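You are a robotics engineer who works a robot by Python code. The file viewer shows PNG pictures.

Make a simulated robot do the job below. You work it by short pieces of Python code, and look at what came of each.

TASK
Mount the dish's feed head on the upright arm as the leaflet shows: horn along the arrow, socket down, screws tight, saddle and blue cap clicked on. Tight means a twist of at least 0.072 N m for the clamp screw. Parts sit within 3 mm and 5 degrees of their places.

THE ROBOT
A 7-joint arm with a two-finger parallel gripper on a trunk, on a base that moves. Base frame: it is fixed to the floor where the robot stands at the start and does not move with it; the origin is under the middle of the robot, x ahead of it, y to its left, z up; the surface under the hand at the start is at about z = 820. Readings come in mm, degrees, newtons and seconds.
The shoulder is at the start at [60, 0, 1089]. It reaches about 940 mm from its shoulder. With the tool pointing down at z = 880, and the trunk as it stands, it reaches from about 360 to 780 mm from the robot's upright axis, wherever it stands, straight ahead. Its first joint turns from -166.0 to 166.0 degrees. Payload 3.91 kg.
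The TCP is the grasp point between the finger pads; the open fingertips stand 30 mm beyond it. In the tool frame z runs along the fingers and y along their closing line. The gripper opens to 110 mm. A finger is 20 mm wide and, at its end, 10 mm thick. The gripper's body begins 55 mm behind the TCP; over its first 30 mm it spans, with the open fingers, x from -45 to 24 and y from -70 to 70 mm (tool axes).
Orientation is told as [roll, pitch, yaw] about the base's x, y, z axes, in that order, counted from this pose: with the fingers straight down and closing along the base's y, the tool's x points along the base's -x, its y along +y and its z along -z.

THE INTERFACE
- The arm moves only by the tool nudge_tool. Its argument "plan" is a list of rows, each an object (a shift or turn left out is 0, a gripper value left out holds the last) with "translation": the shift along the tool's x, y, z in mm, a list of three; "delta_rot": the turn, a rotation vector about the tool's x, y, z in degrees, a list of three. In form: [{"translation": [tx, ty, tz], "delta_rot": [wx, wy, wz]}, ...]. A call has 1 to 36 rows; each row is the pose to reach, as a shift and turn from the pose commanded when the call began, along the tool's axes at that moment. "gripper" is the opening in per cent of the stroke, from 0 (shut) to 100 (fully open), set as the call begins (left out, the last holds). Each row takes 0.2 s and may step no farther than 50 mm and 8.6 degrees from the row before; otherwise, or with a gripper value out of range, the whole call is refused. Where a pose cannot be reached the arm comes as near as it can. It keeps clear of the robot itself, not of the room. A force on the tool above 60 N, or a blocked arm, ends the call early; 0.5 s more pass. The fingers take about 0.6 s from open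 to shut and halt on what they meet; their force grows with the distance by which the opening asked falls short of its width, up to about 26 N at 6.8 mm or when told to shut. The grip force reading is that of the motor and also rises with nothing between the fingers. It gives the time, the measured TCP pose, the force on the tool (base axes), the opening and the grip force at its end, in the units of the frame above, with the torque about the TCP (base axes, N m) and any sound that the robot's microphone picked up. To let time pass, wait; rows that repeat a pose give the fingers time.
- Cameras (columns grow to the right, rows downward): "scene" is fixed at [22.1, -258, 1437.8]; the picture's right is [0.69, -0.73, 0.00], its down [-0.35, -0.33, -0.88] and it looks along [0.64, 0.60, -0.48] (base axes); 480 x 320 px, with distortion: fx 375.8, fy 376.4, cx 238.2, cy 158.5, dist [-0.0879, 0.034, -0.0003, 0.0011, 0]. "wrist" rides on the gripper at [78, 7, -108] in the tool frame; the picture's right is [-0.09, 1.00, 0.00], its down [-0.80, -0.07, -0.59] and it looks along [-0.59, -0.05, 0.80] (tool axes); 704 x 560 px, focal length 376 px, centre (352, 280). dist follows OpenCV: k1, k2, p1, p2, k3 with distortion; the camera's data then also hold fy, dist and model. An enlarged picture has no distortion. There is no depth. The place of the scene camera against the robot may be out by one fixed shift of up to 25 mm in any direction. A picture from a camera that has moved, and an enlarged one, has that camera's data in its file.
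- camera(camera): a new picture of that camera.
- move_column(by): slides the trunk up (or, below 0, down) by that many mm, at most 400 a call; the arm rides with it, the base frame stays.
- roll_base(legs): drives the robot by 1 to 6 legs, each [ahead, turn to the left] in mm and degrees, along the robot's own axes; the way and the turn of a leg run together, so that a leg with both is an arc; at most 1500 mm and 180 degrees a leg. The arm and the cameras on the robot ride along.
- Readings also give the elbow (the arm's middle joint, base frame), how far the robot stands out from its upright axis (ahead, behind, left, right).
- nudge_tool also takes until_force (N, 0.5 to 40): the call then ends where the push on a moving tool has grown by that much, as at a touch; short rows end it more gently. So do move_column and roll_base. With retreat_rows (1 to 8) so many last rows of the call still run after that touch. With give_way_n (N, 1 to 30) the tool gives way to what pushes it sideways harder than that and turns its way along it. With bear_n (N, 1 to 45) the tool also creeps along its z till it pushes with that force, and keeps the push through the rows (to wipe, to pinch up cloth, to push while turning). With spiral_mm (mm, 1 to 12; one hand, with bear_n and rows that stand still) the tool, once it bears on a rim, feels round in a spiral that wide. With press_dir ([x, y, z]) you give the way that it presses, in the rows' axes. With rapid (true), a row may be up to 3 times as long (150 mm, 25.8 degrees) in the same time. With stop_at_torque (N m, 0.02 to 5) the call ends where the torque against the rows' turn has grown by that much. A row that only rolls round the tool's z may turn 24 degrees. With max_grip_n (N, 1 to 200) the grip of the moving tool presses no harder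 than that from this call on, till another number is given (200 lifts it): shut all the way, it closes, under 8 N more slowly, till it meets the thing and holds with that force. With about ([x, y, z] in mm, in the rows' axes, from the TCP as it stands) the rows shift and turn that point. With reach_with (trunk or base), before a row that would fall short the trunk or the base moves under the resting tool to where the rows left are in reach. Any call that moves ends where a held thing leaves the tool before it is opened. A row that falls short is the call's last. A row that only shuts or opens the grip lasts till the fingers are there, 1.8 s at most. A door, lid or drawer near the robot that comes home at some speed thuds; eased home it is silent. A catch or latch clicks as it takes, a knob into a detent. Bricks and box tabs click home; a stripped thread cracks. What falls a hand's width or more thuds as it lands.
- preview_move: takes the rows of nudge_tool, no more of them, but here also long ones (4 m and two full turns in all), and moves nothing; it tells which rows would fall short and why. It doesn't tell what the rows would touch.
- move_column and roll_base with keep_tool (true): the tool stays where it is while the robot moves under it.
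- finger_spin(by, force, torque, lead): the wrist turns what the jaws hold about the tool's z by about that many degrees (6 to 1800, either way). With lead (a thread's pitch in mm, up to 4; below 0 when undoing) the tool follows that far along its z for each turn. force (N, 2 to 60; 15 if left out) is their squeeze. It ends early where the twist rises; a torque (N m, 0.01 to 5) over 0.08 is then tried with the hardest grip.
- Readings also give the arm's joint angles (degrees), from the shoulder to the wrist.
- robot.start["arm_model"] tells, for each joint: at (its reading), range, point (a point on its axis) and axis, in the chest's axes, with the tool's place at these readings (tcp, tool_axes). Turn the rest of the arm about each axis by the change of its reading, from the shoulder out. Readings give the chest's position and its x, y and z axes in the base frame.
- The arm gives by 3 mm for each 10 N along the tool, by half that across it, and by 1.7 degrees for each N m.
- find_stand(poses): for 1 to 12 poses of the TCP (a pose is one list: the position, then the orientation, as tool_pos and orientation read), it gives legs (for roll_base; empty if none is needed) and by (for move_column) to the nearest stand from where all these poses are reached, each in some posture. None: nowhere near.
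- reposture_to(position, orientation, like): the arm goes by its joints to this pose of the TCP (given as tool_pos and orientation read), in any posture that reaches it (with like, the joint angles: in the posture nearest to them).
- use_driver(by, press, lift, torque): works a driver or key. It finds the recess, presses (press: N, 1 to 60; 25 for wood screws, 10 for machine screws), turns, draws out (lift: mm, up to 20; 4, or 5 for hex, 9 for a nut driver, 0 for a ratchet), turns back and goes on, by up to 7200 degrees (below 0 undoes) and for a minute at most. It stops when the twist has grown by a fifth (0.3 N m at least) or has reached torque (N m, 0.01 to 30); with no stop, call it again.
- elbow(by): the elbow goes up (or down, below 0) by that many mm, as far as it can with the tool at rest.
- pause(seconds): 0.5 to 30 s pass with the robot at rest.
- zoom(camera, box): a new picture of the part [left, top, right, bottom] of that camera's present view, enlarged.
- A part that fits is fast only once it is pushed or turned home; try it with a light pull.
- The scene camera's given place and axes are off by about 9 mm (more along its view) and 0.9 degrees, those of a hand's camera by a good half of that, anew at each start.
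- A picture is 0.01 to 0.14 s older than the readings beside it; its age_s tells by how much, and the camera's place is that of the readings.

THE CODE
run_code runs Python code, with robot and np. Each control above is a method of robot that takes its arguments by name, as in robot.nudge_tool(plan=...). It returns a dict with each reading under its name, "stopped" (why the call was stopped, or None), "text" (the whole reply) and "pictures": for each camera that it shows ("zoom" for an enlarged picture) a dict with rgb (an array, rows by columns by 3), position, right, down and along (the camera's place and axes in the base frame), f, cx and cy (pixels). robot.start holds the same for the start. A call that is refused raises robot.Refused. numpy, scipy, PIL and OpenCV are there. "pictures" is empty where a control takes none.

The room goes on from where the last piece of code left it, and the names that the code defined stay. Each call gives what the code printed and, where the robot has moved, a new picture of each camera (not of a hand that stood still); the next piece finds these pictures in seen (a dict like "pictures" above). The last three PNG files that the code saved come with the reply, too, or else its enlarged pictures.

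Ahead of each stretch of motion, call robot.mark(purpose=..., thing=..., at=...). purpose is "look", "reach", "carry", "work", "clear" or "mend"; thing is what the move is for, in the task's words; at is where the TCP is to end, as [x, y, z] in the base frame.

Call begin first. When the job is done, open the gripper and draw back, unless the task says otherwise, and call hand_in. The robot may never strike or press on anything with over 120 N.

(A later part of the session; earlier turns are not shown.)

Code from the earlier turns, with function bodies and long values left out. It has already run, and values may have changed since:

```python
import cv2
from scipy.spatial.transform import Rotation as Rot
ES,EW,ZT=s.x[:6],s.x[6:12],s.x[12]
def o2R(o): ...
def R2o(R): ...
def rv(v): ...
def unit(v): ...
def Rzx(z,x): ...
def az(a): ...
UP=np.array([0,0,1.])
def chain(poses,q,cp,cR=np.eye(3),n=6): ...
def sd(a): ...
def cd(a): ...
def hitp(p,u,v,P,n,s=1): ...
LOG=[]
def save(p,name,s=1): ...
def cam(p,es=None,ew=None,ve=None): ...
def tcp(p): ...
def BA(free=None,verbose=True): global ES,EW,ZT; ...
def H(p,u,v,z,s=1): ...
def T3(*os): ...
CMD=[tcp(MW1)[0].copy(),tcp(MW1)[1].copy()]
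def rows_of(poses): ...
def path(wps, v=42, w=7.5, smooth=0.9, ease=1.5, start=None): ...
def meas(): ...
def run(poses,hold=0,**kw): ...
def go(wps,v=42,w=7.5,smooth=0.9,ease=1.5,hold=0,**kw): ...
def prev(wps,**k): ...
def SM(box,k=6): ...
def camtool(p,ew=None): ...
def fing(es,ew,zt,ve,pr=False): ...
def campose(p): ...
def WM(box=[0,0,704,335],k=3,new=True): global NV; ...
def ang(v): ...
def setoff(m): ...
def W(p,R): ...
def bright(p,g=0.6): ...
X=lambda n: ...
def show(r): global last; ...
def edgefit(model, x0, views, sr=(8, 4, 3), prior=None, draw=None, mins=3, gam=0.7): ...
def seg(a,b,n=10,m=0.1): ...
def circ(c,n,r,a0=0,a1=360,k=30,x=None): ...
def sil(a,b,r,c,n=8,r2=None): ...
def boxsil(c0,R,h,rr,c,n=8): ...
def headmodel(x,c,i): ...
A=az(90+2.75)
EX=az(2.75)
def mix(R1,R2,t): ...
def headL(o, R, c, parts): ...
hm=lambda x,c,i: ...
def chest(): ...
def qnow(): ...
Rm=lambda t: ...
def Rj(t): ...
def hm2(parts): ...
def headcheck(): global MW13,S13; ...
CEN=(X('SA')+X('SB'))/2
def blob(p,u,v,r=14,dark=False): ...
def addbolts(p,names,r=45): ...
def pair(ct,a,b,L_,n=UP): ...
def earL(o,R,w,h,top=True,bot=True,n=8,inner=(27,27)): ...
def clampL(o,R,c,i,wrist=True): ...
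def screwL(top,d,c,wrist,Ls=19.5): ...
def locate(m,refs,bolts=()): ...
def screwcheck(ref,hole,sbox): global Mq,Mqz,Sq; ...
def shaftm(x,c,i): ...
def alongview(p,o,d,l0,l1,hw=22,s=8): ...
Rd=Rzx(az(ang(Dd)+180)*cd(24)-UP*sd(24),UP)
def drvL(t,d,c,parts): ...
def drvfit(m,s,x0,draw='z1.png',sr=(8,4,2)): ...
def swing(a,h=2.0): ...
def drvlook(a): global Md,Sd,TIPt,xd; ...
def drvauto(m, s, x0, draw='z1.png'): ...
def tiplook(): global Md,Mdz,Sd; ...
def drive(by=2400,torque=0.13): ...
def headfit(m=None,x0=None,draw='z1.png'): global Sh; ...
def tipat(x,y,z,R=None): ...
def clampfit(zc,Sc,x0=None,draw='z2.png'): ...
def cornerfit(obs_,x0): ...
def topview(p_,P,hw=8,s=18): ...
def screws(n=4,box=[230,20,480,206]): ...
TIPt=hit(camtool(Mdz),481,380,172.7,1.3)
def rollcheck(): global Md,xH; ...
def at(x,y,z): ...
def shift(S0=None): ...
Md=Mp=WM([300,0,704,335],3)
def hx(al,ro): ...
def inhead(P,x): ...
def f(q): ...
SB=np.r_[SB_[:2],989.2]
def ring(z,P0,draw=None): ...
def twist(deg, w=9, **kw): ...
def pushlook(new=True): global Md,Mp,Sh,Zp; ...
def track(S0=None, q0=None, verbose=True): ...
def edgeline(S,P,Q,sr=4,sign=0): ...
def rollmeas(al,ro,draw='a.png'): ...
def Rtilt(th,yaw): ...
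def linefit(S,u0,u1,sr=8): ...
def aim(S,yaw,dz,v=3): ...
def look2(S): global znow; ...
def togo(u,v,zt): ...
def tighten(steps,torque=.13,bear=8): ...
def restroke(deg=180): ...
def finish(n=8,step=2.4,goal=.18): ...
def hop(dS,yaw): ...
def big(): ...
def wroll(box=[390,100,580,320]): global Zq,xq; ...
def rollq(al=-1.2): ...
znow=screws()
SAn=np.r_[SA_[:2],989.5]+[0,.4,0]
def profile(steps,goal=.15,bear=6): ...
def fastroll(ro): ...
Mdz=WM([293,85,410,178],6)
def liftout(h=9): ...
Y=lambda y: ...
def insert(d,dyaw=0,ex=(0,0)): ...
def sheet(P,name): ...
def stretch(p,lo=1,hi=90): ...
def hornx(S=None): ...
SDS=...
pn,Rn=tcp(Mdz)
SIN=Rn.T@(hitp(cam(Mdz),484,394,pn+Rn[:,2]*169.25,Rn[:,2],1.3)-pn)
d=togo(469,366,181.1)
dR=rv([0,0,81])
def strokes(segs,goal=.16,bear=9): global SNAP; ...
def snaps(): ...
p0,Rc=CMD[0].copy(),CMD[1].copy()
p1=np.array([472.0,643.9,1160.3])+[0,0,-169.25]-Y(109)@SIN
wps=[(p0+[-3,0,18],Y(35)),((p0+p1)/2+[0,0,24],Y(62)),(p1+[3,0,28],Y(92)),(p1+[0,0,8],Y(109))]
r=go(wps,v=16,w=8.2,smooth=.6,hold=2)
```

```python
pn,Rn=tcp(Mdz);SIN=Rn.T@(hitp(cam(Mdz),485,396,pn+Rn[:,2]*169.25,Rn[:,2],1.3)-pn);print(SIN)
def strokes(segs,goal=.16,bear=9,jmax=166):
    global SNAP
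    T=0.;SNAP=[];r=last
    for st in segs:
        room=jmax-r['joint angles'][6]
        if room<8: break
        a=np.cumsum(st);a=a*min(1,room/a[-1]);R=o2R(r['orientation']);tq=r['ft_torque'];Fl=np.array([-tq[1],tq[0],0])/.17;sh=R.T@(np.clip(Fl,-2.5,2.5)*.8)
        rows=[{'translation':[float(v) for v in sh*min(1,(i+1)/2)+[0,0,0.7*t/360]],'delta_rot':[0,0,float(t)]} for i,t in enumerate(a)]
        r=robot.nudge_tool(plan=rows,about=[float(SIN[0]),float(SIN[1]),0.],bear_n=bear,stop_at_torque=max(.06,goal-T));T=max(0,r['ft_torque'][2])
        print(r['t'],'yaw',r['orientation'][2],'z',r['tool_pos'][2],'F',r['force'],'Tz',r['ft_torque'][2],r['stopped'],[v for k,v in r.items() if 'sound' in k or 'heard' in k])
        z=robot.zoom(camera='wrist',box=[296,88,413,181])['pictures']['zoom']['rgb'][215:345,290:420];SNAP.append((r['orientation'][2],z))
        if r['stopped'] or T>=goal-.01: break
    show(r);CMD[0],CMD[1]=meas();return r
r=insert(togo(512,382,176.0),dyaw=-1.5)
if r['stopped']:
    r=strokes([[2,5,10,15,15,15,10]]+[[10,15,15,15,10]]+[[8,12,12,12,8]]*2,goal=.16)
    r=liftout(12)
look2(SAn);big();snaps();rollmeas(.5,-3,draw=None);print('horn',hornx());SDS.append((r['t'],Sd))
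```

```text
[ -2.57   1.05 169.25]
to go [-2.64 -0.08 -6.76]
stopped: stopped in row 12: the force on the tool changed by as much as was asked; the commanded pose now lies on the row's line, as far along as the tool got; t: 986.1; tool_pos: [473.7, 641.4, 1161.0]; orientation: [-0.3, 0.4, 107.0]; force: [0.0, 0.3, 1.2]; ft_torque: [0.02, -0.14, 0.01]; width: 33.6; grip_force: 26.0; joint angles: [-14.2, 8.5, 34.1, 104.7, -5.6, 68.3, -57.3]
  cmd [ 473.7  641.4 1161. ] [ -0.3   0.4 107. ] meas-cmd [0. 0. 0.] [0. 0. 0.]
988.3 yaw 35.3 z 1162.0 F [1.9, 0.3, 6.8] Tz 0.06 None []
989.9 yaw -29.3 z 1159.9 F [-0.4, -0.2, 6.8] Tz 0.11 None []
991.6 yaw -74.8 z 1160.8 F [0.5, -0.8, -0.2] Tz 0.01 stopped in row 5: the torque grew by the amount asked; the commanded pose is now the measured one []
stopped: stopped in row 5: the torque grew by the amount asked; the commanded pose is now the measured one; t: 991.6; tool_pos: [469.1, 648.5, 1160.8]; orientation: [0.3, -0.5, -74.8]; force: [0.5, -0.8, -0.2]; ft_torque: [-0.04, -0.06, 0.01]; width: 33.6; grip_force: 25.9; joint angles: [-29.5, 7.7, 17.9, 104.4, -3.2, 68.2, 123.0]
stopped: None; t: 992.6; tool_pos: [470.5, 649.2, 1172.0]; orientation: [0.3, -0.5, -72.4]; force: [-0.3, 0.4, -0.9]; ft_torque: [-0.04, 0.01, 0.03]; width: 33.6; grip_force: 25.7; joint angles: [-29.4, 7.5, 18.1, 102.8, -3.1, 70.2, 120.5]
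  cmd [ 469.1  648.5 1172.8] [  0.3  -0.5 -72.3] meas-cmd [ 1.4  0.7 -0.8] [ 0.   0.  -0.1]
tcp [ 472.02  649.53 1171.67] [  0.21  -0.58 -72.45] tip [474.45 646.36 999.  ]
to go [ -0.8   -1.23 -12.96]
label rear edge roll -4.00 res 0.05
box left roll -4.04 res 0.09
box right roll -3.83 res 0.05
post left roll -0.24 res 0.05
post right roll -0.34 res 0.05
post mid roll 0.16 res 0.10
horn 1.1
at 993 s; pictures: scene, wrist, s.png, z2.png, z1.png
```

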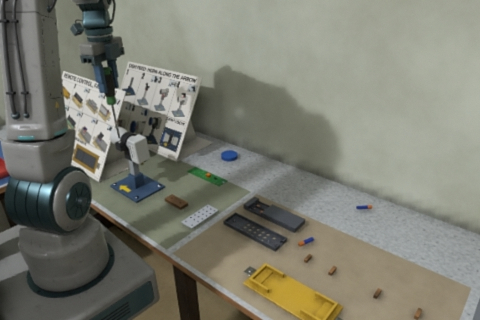

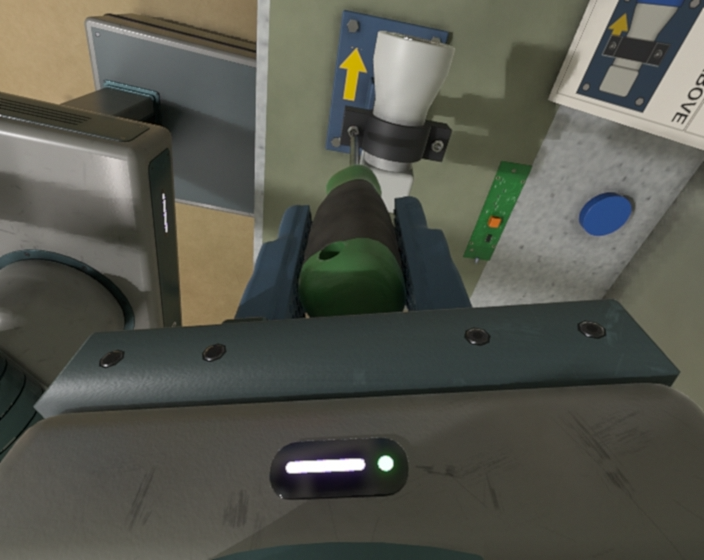

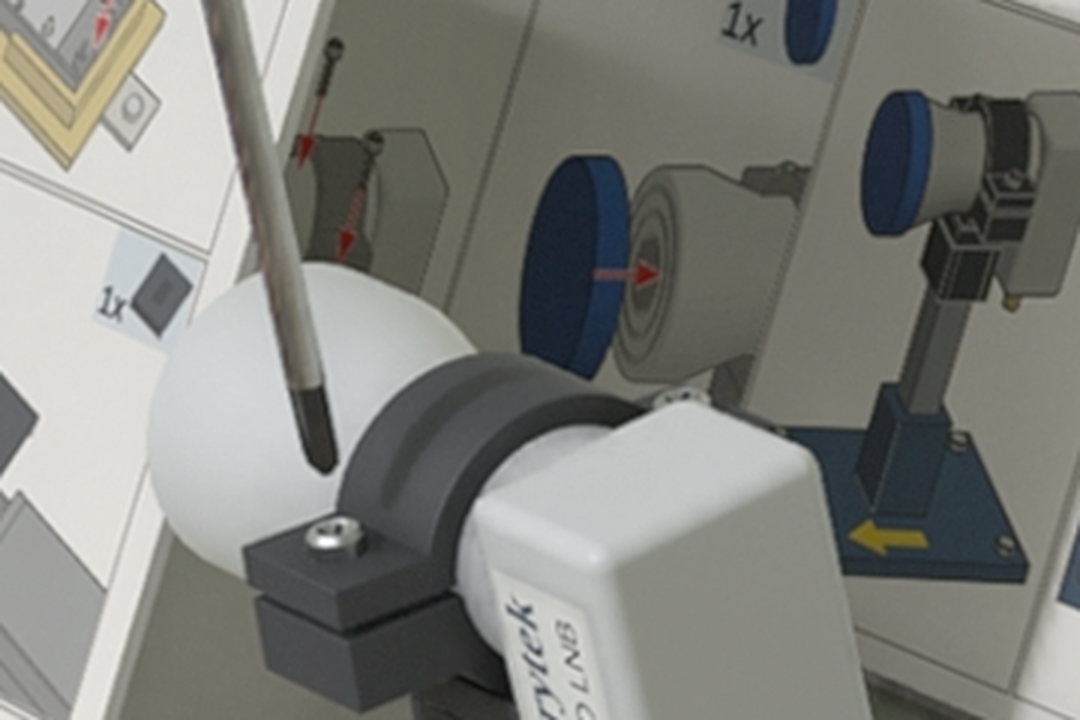

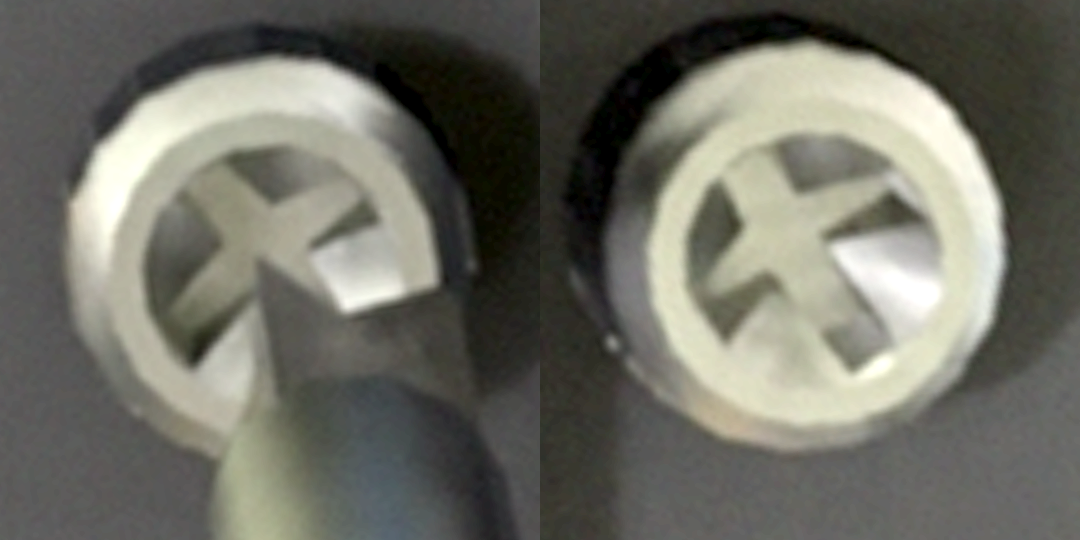

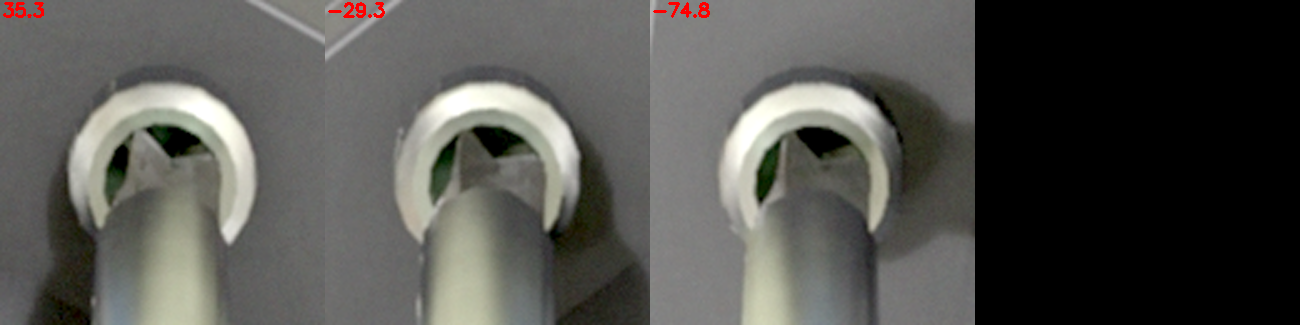

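```python
x=headfit(Md,draw=None);ZFIN=znow
for L_ in LOG:
    if 60<L_['t']<135: print(L_['t'],L_['tool_pos'],L_['orientation'],L_['width'],L_['joint angles'],L_['chest position'],L_['elbow'])
print(last['joint angles'],last['chest position'],R2o(Rd))
Sc=SM([205,135,255,170]);save(bright(Sc,.8),'a.png',3)
Zc=WM([560,175,660,255],6,new=False);save(bright(Zc,.8),'b.png',1.5)
```

```text
fit [506.82 646.22 978.82   0.09  -3.81  -0.2 ] median px 0.33 n [65, 46]
head offset (across, along, up) [ 0.05  0.45 -0.2 ] pitch, roll, yaw [-0.1  -3.81 -0.2 ]
63.5 [506.9, 643.9, 1024.3] [0.5, -0.1, 92.6] 83.4 [4.0, 31.3, 58.5, 111.9, -32.1, 55.3, -22.7] [110.1, 346.1, 1089.6] [384.1, 360.7, 1403.9]
64.7 [504.2, 644.8, 1013.9] [-0.4, 0.2, 92.6] 83.4 [2.5, 31.6, 57.1, 113.3, -33.8, 53.3, -20.9] [110.2, 346.1, 1089.6] [390.8, 368.4, 1402.7]
65.8 [505.6, 644.3, 1012.2] [0.0, 0.5, 93.0] 83.4 [2.0, 32.3, 56.7, 112.9, -34.1, 53.6, -21.2] [110.1, 346.0, 1089.7] [392.1, 367.0, 1399.6]
67.8 [507.7, 620.5, 1057.3] [-0.1, 0.5, 93.0] 94.6 [10.7, 27.1, 63.1, 112.4, -28.8, 58.3, -27.6] [110.0, 345.9, 1089.6] [362.0, 343.8, 1419.1]
70.2 [532.8, 506.4, 885.6] [0.2, 0.1, 70.1] 26.0 [8.3, 37.0, 38.5, 126.3, -45.4, 31.6, -5.4] [110.2, 346.1, 1089.8] [423.0, 331.2, 1376.6]
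71.6 [533.4, 508.5, 863.5] [0.2, 0.1, 69.7] 26.0 [5.0, 39.4, 34.8, 126.1, -48.5, 28.9, -2.0] [110.2, 346.0, 1089.8] [436.0, 341.5, 1363.4]
72.7 [533.8, 508.2, 863.5] [0.3, 0.1, 69.7] 7.7 [5.1, 39.5, 34.9, 126.0, -48.4, 29.0, -2.3] [109.9, 346.1, 1089.9] [435.0, 341.9, 1361.1]
74.0 [533.7, 510.4, 889.0] [0.2, 0.0, 69.7] 8.1 [7.8, 36.9, 38.5, 125.8, -44.5, 32.0, -5.5] [110.3, 346.1, 1089.8] [422.9, 333.8, 1375.2]
77.7 [542.2, 647.1, 1033.5] [0.1, 0.1, 2.7] 8.1 [-8.5, 27.2, 39.3, 105.9, -20.8, 54.3, 54.0] [110.2, 346.1, 1089.9] [361.9, 395.6, 1412.7]
78.4 [542.8, 648.7, 1032.3] [0.1, 0.0, 2.7] 8.1 [-8.8, 27.4, 39.2, 105.8, -20.9, 54.3, 54.3] [110.1, 346.2, 1089.9] [365.8, 397.9, 1416.4]
79.1 [542.8, 647.0, 1030.3] [0.1, 0.0, 2.7] 8.1 [-8.8, 27.6, 39.0, 105.8, -21.1, 54.0, 54.2] [110.2, 346.1, 1089.9] [367.2, 399.7, 1411.7]
80.6 [542.7, 647.0, 1030.3] [0.1, 0.0, 2.7] 8.1 [-8.8, 27.6, 39.0, 105.8, -21.1, 54.0, 54.2] [110.2, 346.1, 1089.9] [367.2, 399.7, 1411.7]
81.3 [543.1, 649.0, 1029.9] [0.1, 0.0, 2.8] 8.1 [-9.1, 27.8, 38.9, 105.7, -21.2, 54.0, 54.5] [110.3, 346.2, 1089.9] [366.7, 398.7, 1410.2]
82.6 [543.1, 650.4, 1025.2] [0.1, 0.0, 2.7] 8.1 [-9.3, 28.1, 38.7, 105.8, -21.5, 53.6, 54.7] [110.1, 346.1, 1089.9] [364.7, 401.4, 1410.4]
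84.8 [542.7, 648.3, 1022.1] [0.1, 0.0, 2.7] 8.1 [-9.4, 28.3, 38.5, 106.4, -21.7, 52.9, 54.8] [110.2, 346.1, 1089.8] [369.7, 401.2, 1408.3]
87.6 [542.8, 648.4, 1022.1] [0.1, 0.0, 2.7] 22.5 [-9.4, 28.3, 38.5, 106.3, -21.7, 52.9, 54.8] [110.2, 346.1, 1089.9] [369.7, 401.2, 1408.3]
90.8 [530.7, 467.9, 879.4] [0.1, 0.4, 15.0] 22.5 [3.5, 32.9, 26.1, 129.2, -34.1, 25.1, 35.1] [110.3, 346.0, 1090.0] [406.0, 349.6, 1388.9]
91.9 [531.2, 467.9, 862.4] [-0.2, -0.2, 15.0] 22.5 [0.3, 35.1, 22.3, 129.2, -36.9, 21.6, 37.8] [110.2, 346.1, 1089.9] [417.0, 359.0, 1380.7]
93.7 [531.3, 468.2, 862.2] [-0.2, -0.2, 15.0] 7.9 [0.2, 35.1, 22.2, 129.2, -36.9, 21.7, 37.9] [110.2, 346.1, 1089.9] [417.0, 359.0, 1380.7]
97.8 [470.0, 644.1, 1036.1] [-0.4, 0.4, 3.2] 7.9 [-9.2, 19.9, 42.6, 116.2, -17.4, 50.6, 57.9] [110.1, 346.1, 1089.5] [318.2, 394.5, 1437.6]
99.5 [471.6, 643.8, 1027.8] [-0.3, 0.2, 2.6] 7.9 [-9.8, 20.8, 41.8, 116.5, -18.2, 49.6, 58.8] [110.1, 346.1, 1089.5] [324.6, 397.3, 1433.4]
101.6 [469.3, 642.8, 1020.2] [-0.3, 0.3, 2.6] 7.9 [-10.3, 21.3, 41.3, 117.2, -18.8, 48.5, 59.5] [110.1, 346.1, 1089.5] [327.9, 398.5, 1432.3]
102.5 [470.7, 643.4, 1019.8] [-0.3, 0.3, 2.6] 24.2 [-10.4, 21.5, 41.2, 117.3, -18.9, 48.3, 59.6] [110.1, 346.1, 1089.5] [329.9, 400.0, 1433.5]
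103.8 [479.8, 618.9, 1070.1] [-0.4, 0.3, 2.7] 24.2 [-4.0, 14.7, 43.2, 115.6, -12.3, 54.6, 50.5] [110.3, 346.2, 1089.5] [290.1, 380.9, 1447.8]
107.8 [811.6, 412.3, 882.9] [0.6, 65.7, 93.0] 57.2 [-14.4, 77.2, 18.8, 50.2, -75.9, 97.7, -46.7] [110.4, 346.2, 1089.1] [533.2, 450.9, 1136.0]
110.2 [808.2, 409.6, 843.1] [-0.3, 66.2, 92.0] 57.2 [-15.2, 81.5, 17.6, 48.0, -75.8, 96.1, -44.6] [110.3, 346.2, 1089.1] [534.8, 455.4, 1111.8]
111.1 [808.4, 409.8, 842.8] [-0.7, 66.3, 91.8] 32.5 [-15.3, 81.8, 17.5, 47.6, -75.9, 96.2, -44.6] [110.0, 346.1, 1089.2] [533.0, 456.3, 1108.3]
116.1 [637.6, 601.6, 1022.0] [0.2, 0.2, 2.9] 32.5 [-0.7, 36.4, 40.2, 94.7, -26.2, 58.8, 45.9] [110.3, 346.2, 1090.2] [417.2, 369.6, 1380.9]
119.3 [592.2, 595.0, 1017.9] [-0.2, -0.2, 3.0] 33.3 [0.0, 30.8, 40.8, 104.4, -24.8, 53.9, 48.4] [110.1, 346.0, 1090.2] [386.3, 370.1, 1399.8]
121.3 [572.3, 597.9, 1020.0] [0.1, 0.0, 2.4] 32.2 [1.0, 29.0, 42.8, 107.5, -24.2, 52.8, 50.3] [108.8, 345.8, 1089.0] [379.7, 367.1, 1405.2]
124.5 [566.8, 586.9, 993.1] [0.0, 0.1, 2.4] 31.9 [0.9, 30.0, 41.0, 111.0, -25.7, 48.5, 51.0] [108.7, 345.7, 1089.0] [384.7, 365.1, 1404.0]
125.2 [566.6, 587.0, 993.1] [0.0, 0.1, 2.4] 31.1 [0.8, 30.0, 40.9, 111.0, -25.8, 48.4, 51.1] [108.6, 345.6, 1089.0] [384.9, 366.1, 1403.0]
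128.1 [539.4, 650.9, 1173.1] [0.2, 0.2, 3.1] 31.1 [-2.2, 20.0, 48.5, 92.6, -15.3, 74.3, 49.7] [108.8, 345.9, 1088.5] [320.5, 381.0, 1439.2]
128.7 [539.5, 648.8, 1172.1] [0.2, 0.0, 3.1] 31.1 [-1.9, 19.9, 48.5, 92.9, -15.2, 74.1, 49.6] [108.8, 345.7, 1088.5] [321.0, 379.0, 1436.9]
[-29.4, 7.5, 18.1, 102.8, -3.1, 70.2, 120.5] [110.2, 346.9, 1087.8] [ 0.   66.   92.22]
at 993 s; pictures: a.png, b.png
```

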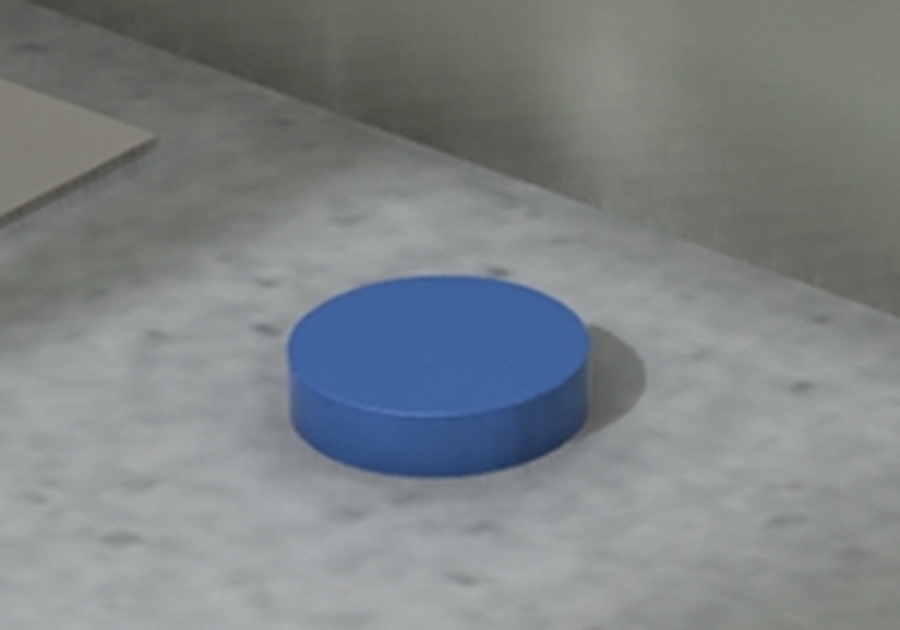

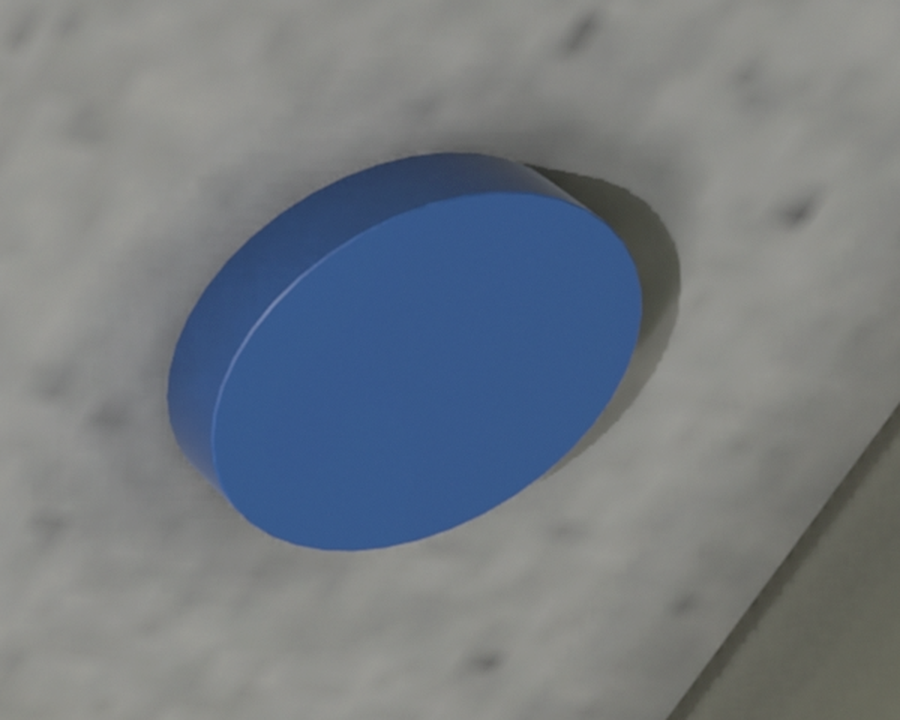

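```python
def capL(o,n,c,r=29.75,h=14.,bottom=True):
    # o: middle of the closed face, n: its outward normal
    v=c['position']-o;x=unit(v-n*(v@n));L_=[circ(o,n,r-.2,k=48)] if v@n>0 else [circ(o,n,r,-80,80,24,x)]
    L_+=[circ(o-n*h,n,r,-75,75,24,x)] if v@n>-h else [circ(o-n*h,n,r,k=48)]
    return L_+sil(o-n*2,o-n*(h-2),r,c,4)
xc=edgefit(lambda x,c,i:capL(x[:3],UP,c,x[3],x[4]),[845,567,ZT+14,29.75,14],[Sc,Zc],sr=(16,8,4,2),prior=[9,9,2,2,2],draw='z1.png')
s=robot.camera(camera='scene')['pictures']['scene'];SL=SM([20,55,130,190],4);save(bright(SL,.8),'a.png',2)
CAP=xc[:3].copy()
def Rpick(th,azi,camup): z=az(azi)*cd(th)-UP*sd(th);return Rzx(z,UP if camup else -UP)
def Rmount(phi,psi,camfront): u=EX*sd(psi)-UP*cd(psi);z=-A*cd(phi)+u*sd(phi);return Rzx(z,A if camfront else -A)
cp=np.array(last['chest position']);qd=np.array([-15.3,81.8,17.5,47.6,-75.9,96.2,-44.6])
HF=CEN+[0,0,1]+64.4*A
for nm,Rk,Rm in(('cam down',Rpick(45,35,False),Rmount(45,55,False)),('cam up',Rpick(30,80,True),Rmount(60,40,True))):
    print(nm,R2o(Rk),R2o(Rm),'turns',np.degrees(Rot.from_matrix(Rk@Rd.T).magnitude()),np.degrees(Rot.from_matrix(Rm@Rk.T).magnitude()))
    chain([('up',np.array([808,390,900.]),Rd),('pre',CAP+[0,0,50]-30*Rk[:,2],Rk),('pick',CAP-25*Rk[:,2],Rk),('lift',CAP+[-60,0,150],Rk),('mid',np.array([620,660,1080.]),mix(Rk,Rm,.6)),('mount',HF+20*A-25*Rm[:,2],Rm)],qd,cp)
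```

```text
fit [838.84 568.32 833.03  29.78  13.29] median px 0.25 n [80, 80]
cam down [  0. -45.  35.] [-63.66  23.93  53.43] turns 120.36422429667743 90.03299129884434
up [-12.  73.  18.  56. -75.  96. -45.] err 0.0 0.0 elbow [ 534.  436. 1164.]
pre [  1.  51.  20.  95. -41.  -7.  14.] err 0.0 0.0 elbow [ 487.  355. 1301.]
pick [ -3.  56.  15.  93. -39. -12.  13.] err 0.0 0.0 elbow [ 506.  375. 1268.]
lift [  2.  39.  24. 104. -39.  -3.  16.] err 0.0 0.0 elbow [ 435.  351. 1363.]
mid [-51.  26.  -2. 102. -52.  55.  27.] err 0.0 0.0 elbow [ 297.  500. 1414.]
mount [-71.  49.  -1.  89. -53.  89.  28.] err 0.0 0.0 elbow [ 272.  641. 1309.]
cam up [   0.   60. -100.] [  44.1   -22.52 -107.61] turns 167.7956087086059 93.181058693869
up [-12.  73.  18.  56. -75.  96. -45.] err 0.0 0.0 elbow [ 534.  436. 1164.]
pre [  24.   76.   52.   71. -164.  -40. -101.] err 0.0 0.0 elbow [ 524.  220. 1155.]
pick [  23.   82.   51.   67. -164.  -39. -104.] err 0.0 0.0 elbow [ 532.  228. 1118.]
lift [  29.   64.   56.   88. -160.  -33.  -98.] err 0.0 0.0 elbow [ 492.  205. 1237.]
mid [ -79.   26.  -50.  108. -164.  -29.  -57.] err 0.0 0.0 elbow [ 233.  525. 1420.]
mount [-113.   66.  -73.   99. -164.  -56.  -36.] err 0.0 0.0 elbow [  68.  686. 1231.]
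at 993 s; pictures: z1.png, a.png
```

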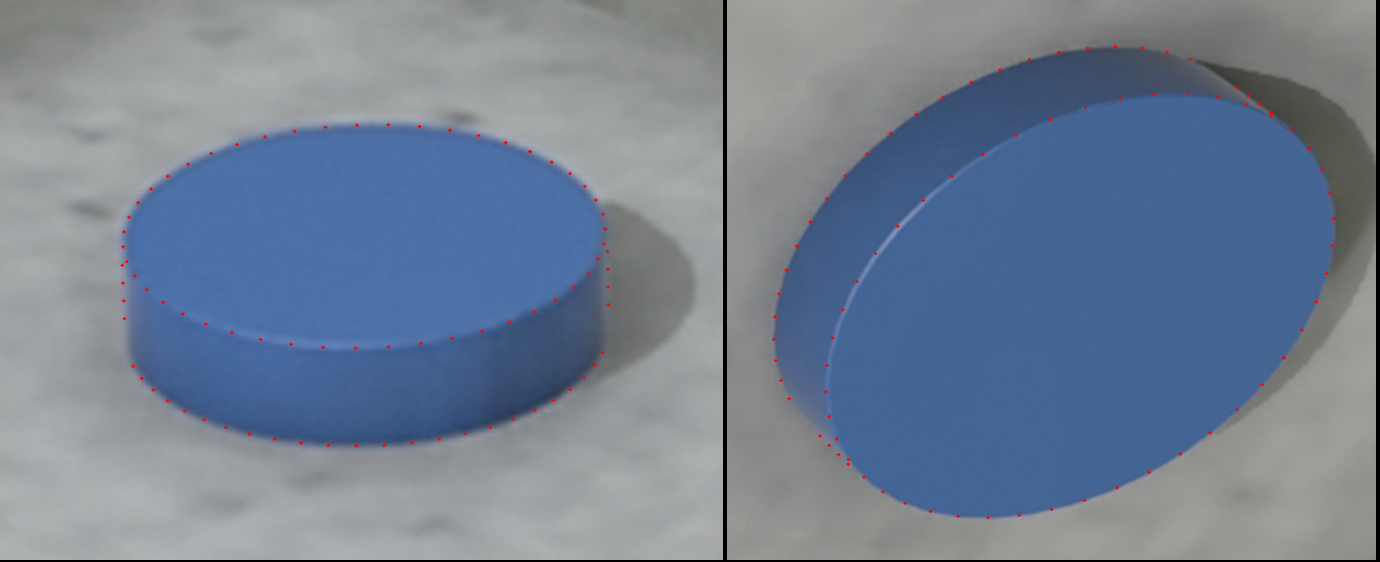

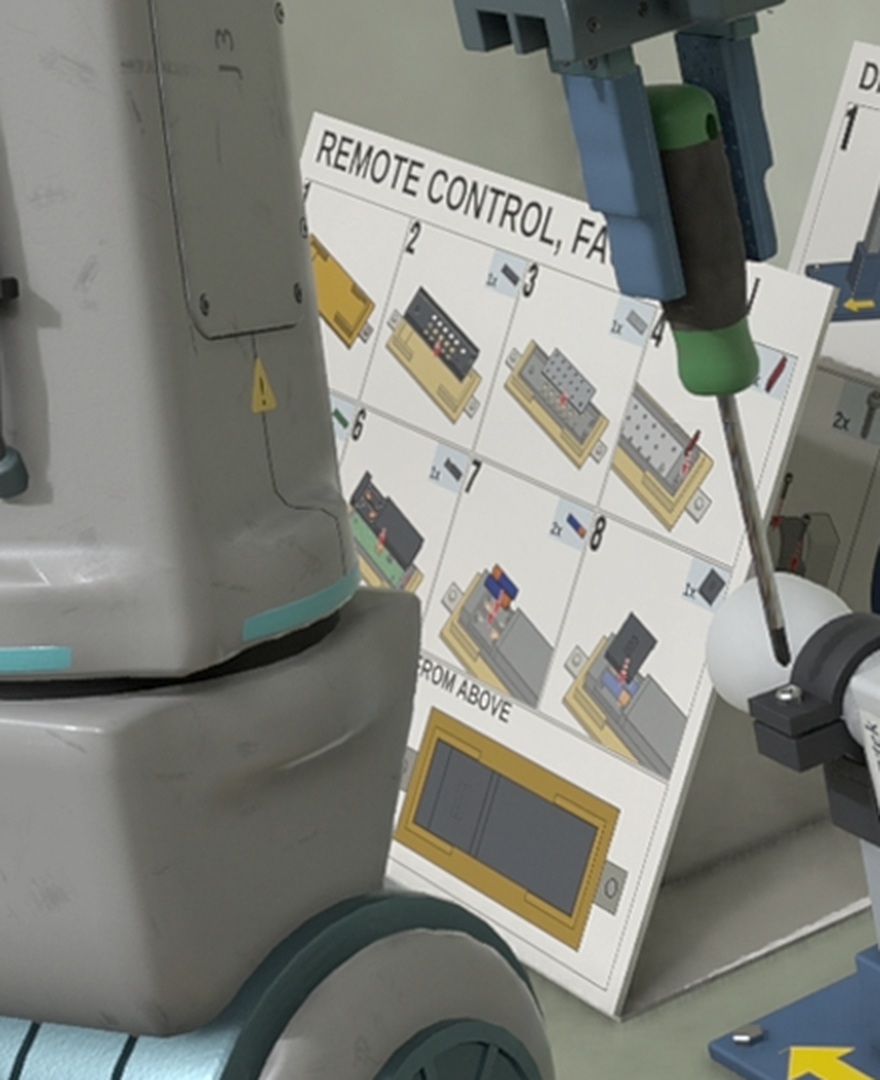

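```python
print(H(SL,315,112,1084,2),H(SL,832,288,1084,2),H(SL,615,1018,ZT,2),H(SL,385,878,ZT,2))
Rk=Rpick(50,-8,False);Rm=Rmount(40,58,False)
chain([('up',np.array([808,390,900.]),Rd),('mid',np.array([800,480,940.]),mix(Rd,Rk,.5)),('pre',CAP+[0,0,50]-30*Rk[:,2],Rk),('pick',CAP-25*Rk[:,2],Rk),('lift',CAP+[-60,0,150],Rk),('mid',np.array([620,660,1080.]),mix(Rk,Rm,.6)),('mount',HF+20*A-25*Rm[:,2],Rm)],qd,cp)
def Rdr(t,y): return rv(az(2.2)*-t)@Y(y)
print(R2o(Rdr(66,92.2)))
wps=[(np.array([478,630,1200.]),Y(-58)),(np.array([640,510,1150.]),Rdr(22,10)),(np.array([785,395,1010.]),Rdr(54,72)),(np.array([809.5,373,925.]),Rd),(np.array([809.5,373,903.]),Rd)]
P=path(wps,v=36,w=7.8);print(len(P),robot.preview_move(plan=rows_of(P))['text']);print(np.array([p+R@TIPt for p,R in P]).round(0)[::2])
```

```text
[ 571.31 1187.29 1084.  ] [ 585.18  767.44 1084.  ] [439.55 768.34 819.49] [431.11 950.18 819.49]
up [-12.  73.  18.  56. -75.  96. -45.] err 0.0 0.0 elbow [ 534.  436. 1164.]
mid [ -5.  58.  30.  68. -57.  75.   9.] err 0.0 0.0 elbow [ 507.  397. 1260.]
pre [-16.  51.  14.  89. -85.  29. 104.] err 0.0 0.0 elbow [ 474.  442. 1299.]
pick [-18.  57.  11.  87. -93.  27. 112.] err 0.0 0.0 elbow [ 490.  456. 1265.]
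lift [-14.  39.  17.  98. -79.  32.  98.] err 0.0 0.0 elbow [ 427.  423. 1360.]
mid [-33.  36.  26.  92. -64.  84.  50.] err 0.0 0.0 elbow [ 371.  498. 1375.]
mount [-54.  55.  25.  85. -66. 107.  37.] err 0.0 0.0 elbow [ 352.  625. 1276.]
[-0.  66.  92.2]
25 every row is in reach
[[ 473.  642. 1005.]
 [ 487.  619. 1021.]
 [ 516.  581. 1015.]
 [ 549.  540. 1006.]
 [ 587.  499.  999.]
 [ 627.  460.  991.]
 [ 659.  418.  974.]
 [ 686.  373.  954.]
 [ 718.  329.  936.]
 [ 756.  288.  919.]
 [ 790.  252.  897.]
 [ 808.  226.  862.]
 [ 815.  216.  831.]]
at 993 s; pictures: scene, wrist
```

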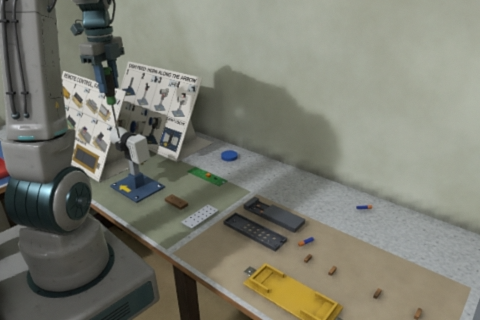

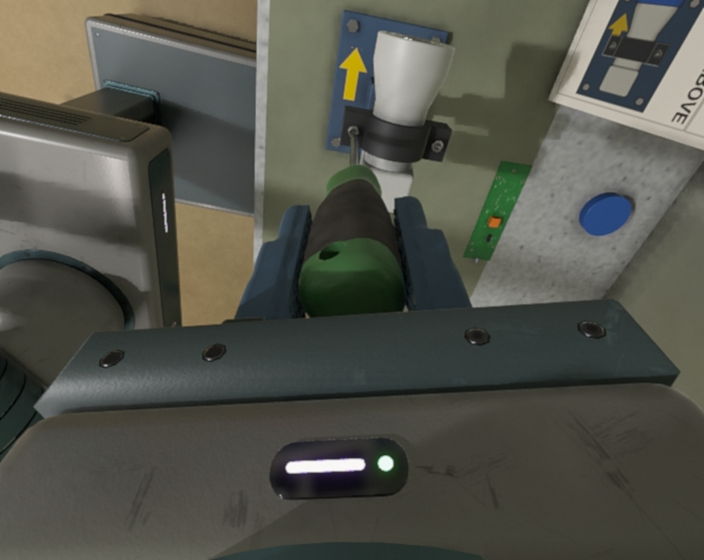

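```python
import inspect
s=robot.camera(camera='scene')['pictures']['scene'];save(s,'a.png',3)
wps=[((474,640,1215),Y(-62)),((640,510,1170),Rdr(22,10)),((785,395,1010),Rdr(54,72)),((809.5,373,925),Rd),((809.5,373,903),Rd)]
P=path(wps,v=36,w=7.8)
print(len(P))
Ltip=173.
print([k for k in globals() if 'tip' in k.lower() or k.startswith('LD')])
for p,R in P: print(p.round(0),(p+R[:,2]*Ltip).round(0))
print(robot.preview_move(plan=rows_of(P))['text'])
```

```text
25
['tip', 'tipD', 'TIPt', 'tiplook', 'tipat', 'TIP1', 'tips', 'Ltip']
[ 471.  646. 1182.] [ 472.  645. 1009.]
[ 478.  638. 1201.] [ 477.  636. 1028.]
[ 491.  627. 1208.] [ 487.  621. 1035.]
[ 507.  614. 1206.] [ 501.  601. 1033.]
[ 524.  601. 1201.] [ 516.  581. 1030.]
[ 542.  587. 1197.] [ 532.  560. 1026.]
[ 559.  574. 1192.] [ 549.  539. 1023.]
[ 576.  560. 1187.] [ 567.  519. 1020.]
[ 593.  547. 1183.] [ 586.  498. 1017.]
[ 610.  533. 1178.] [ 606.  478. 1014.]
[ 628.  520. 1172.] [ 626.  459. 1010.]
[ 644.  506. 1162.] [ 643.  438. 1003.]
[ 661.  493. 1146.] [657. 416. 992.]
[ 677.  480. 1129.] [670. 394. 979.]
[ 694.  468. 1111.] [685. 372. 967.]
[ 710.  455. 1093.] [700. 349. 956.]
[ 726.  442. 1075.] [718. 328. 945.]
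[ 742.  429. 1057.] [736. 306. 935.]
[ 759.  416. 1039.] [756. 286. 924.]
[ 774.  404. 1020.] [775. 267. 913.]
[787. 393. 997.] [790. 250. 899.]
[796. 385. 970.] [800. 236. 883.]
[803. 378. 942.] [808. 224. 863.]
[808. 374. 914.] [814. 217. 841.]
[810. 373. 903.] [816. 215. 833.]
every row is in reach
at 993 s; pictures: scene, wrist, a.png
```

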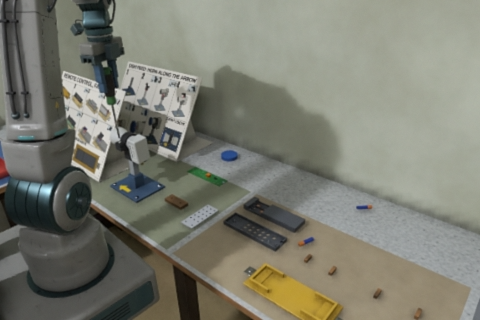

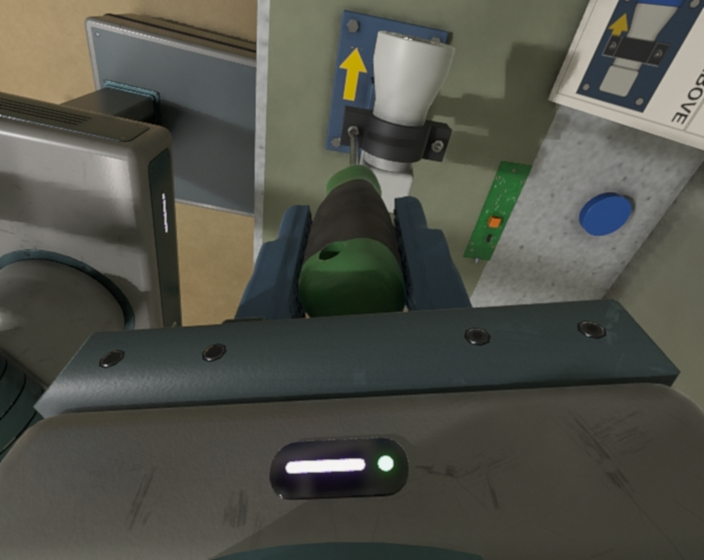

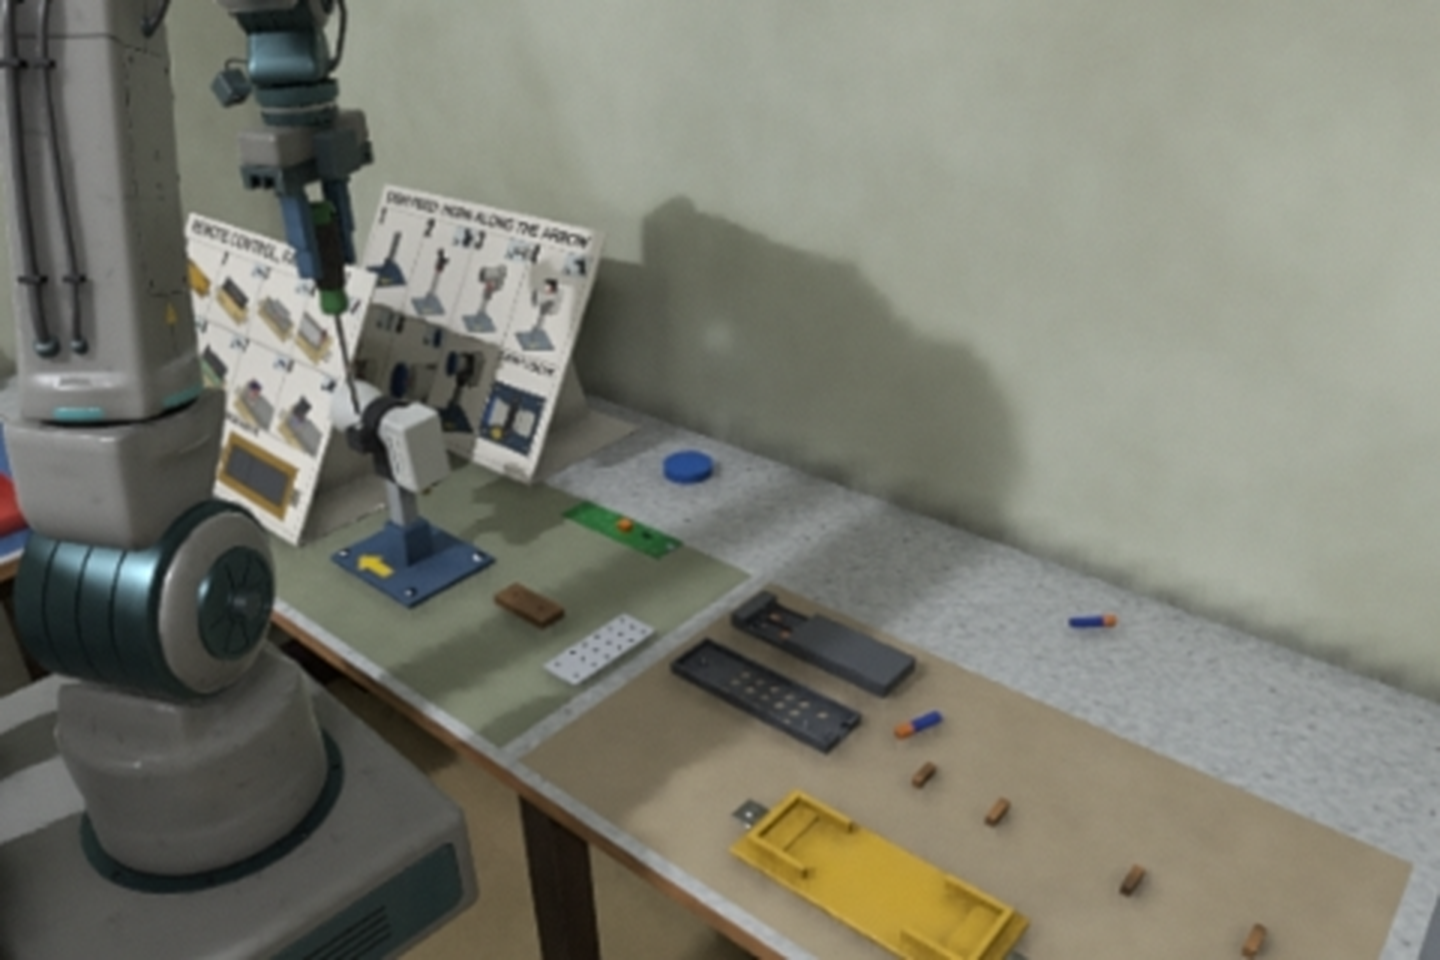

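```python
robot.mark(purpose='carry',thing='screwdriver',at=[808.5,387,843])
r=run(P)
print(r['pictures'].keys())
S=SM([250,150,370,230],5);save(S,'a.png',2)
```

```text
stopped: None; t: 998.0; tool_pos: [808.6, 372.8, 900.2]; orientation: [0.3, 66.1, 92.5]; force: [-0.2, 0.9, -0.1]; ft_torque: [0.04, 0.0, 0.0]; width: 33.6; grip_force: 25.9; joint angles: [-15.2, 71.6, 8.1, 57.9, -68.1, 90.3, -46.5]
  cmd [809.5 373.  903. ] [ 0.   66.   92.22] meas-cmd [-0.9 -0.2 -2.8] [-0.1   0.12  0.  ]
dict_keys([])
at 998 s; pictures: scene, wrist, a.png
```

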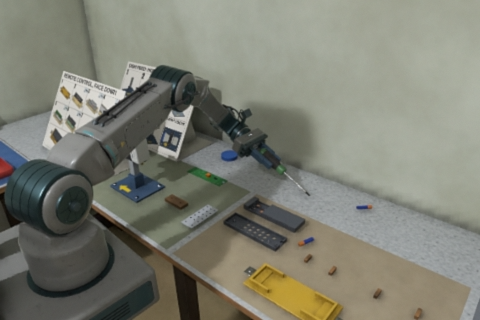

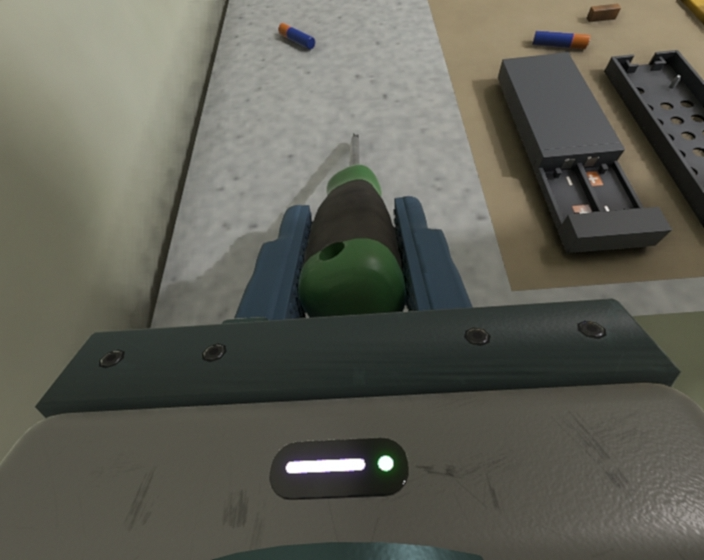

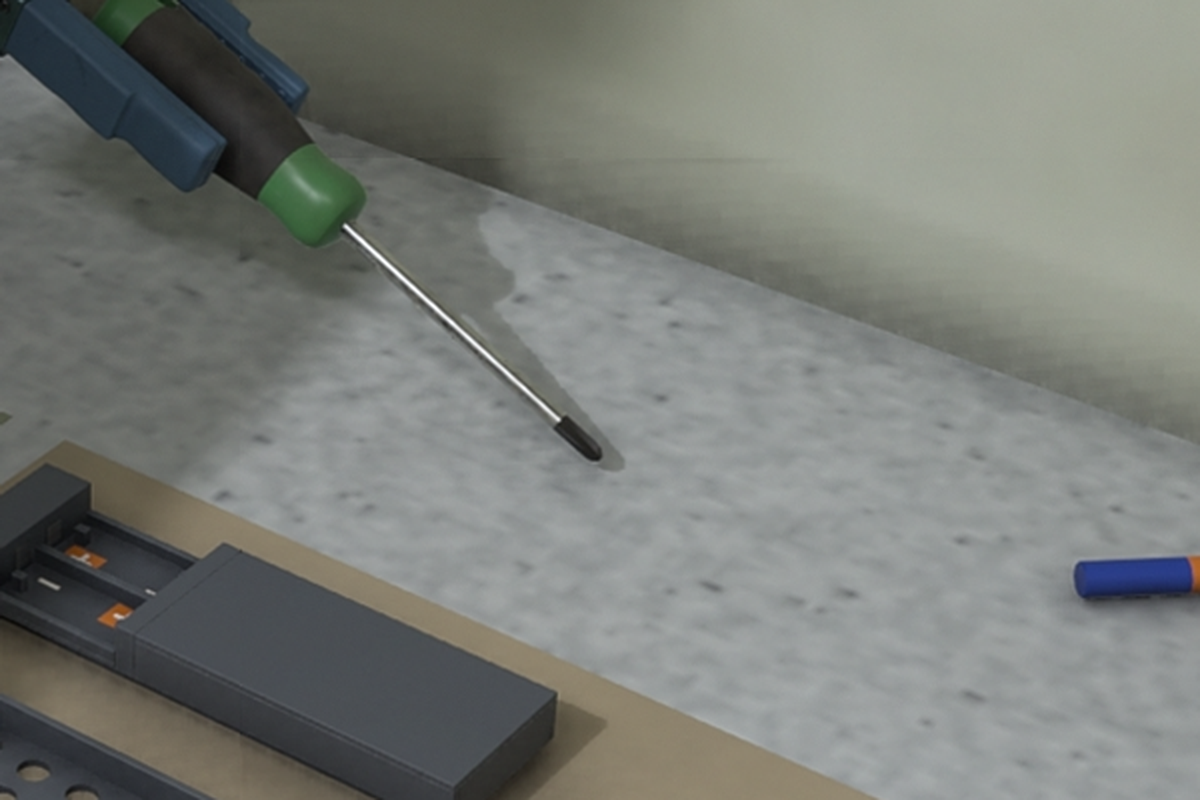

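```python
print([ (i,l['tool_pos'],l['orientation'],l['width']) for i,l in enumerate(LOG) if l['tool_pos'][0]>780 and l['tool_pos'][2]<860][:6])
r=go([((809.3,375,890),Rd),((809,386,846.5),Rd)],v=9,max_grip_n=10,until_force=10)
S=SM([230,130,350,210],5);save(S,'a.png',2)
```

```text
[(2, [783.9, 141.0, 858.6], [0.0, 0.2, -45.7], 57.5), (3, [784.1, 140.9, 858.1], [-0.1, 0.0, -45.1], 31.2), (47, [808.2, 409.6, 843.1], [-0.3, 66.2, 92.0], 57.2), (48, [808.4, 409.8, 842.8], [-0.7, 66.3, 91.8], 32.5)]
stopped: None; t: 1001.0; tool_pos: [808.3, 385.5, 845.6]; orientation: [0.2, 66.1, 92.3]; force: [-0.9, -0.3, -0.6]; ft_torque: [-0.08, 0.0, 0.01]; width: 33.8; grip_force: 11.3; joint angles: [-16.8, 78.9, 7.5, 51.6, -67.5, 90.1, -45.3]
  cmd [809.  386.  846.5] [-0.   66.   92.22] meas-cmd [-0.7 -0.5 -0.9] [-0.1   0.08 -0.1 ]
at 1001 s; pictures: scene, wrist, a.png
```

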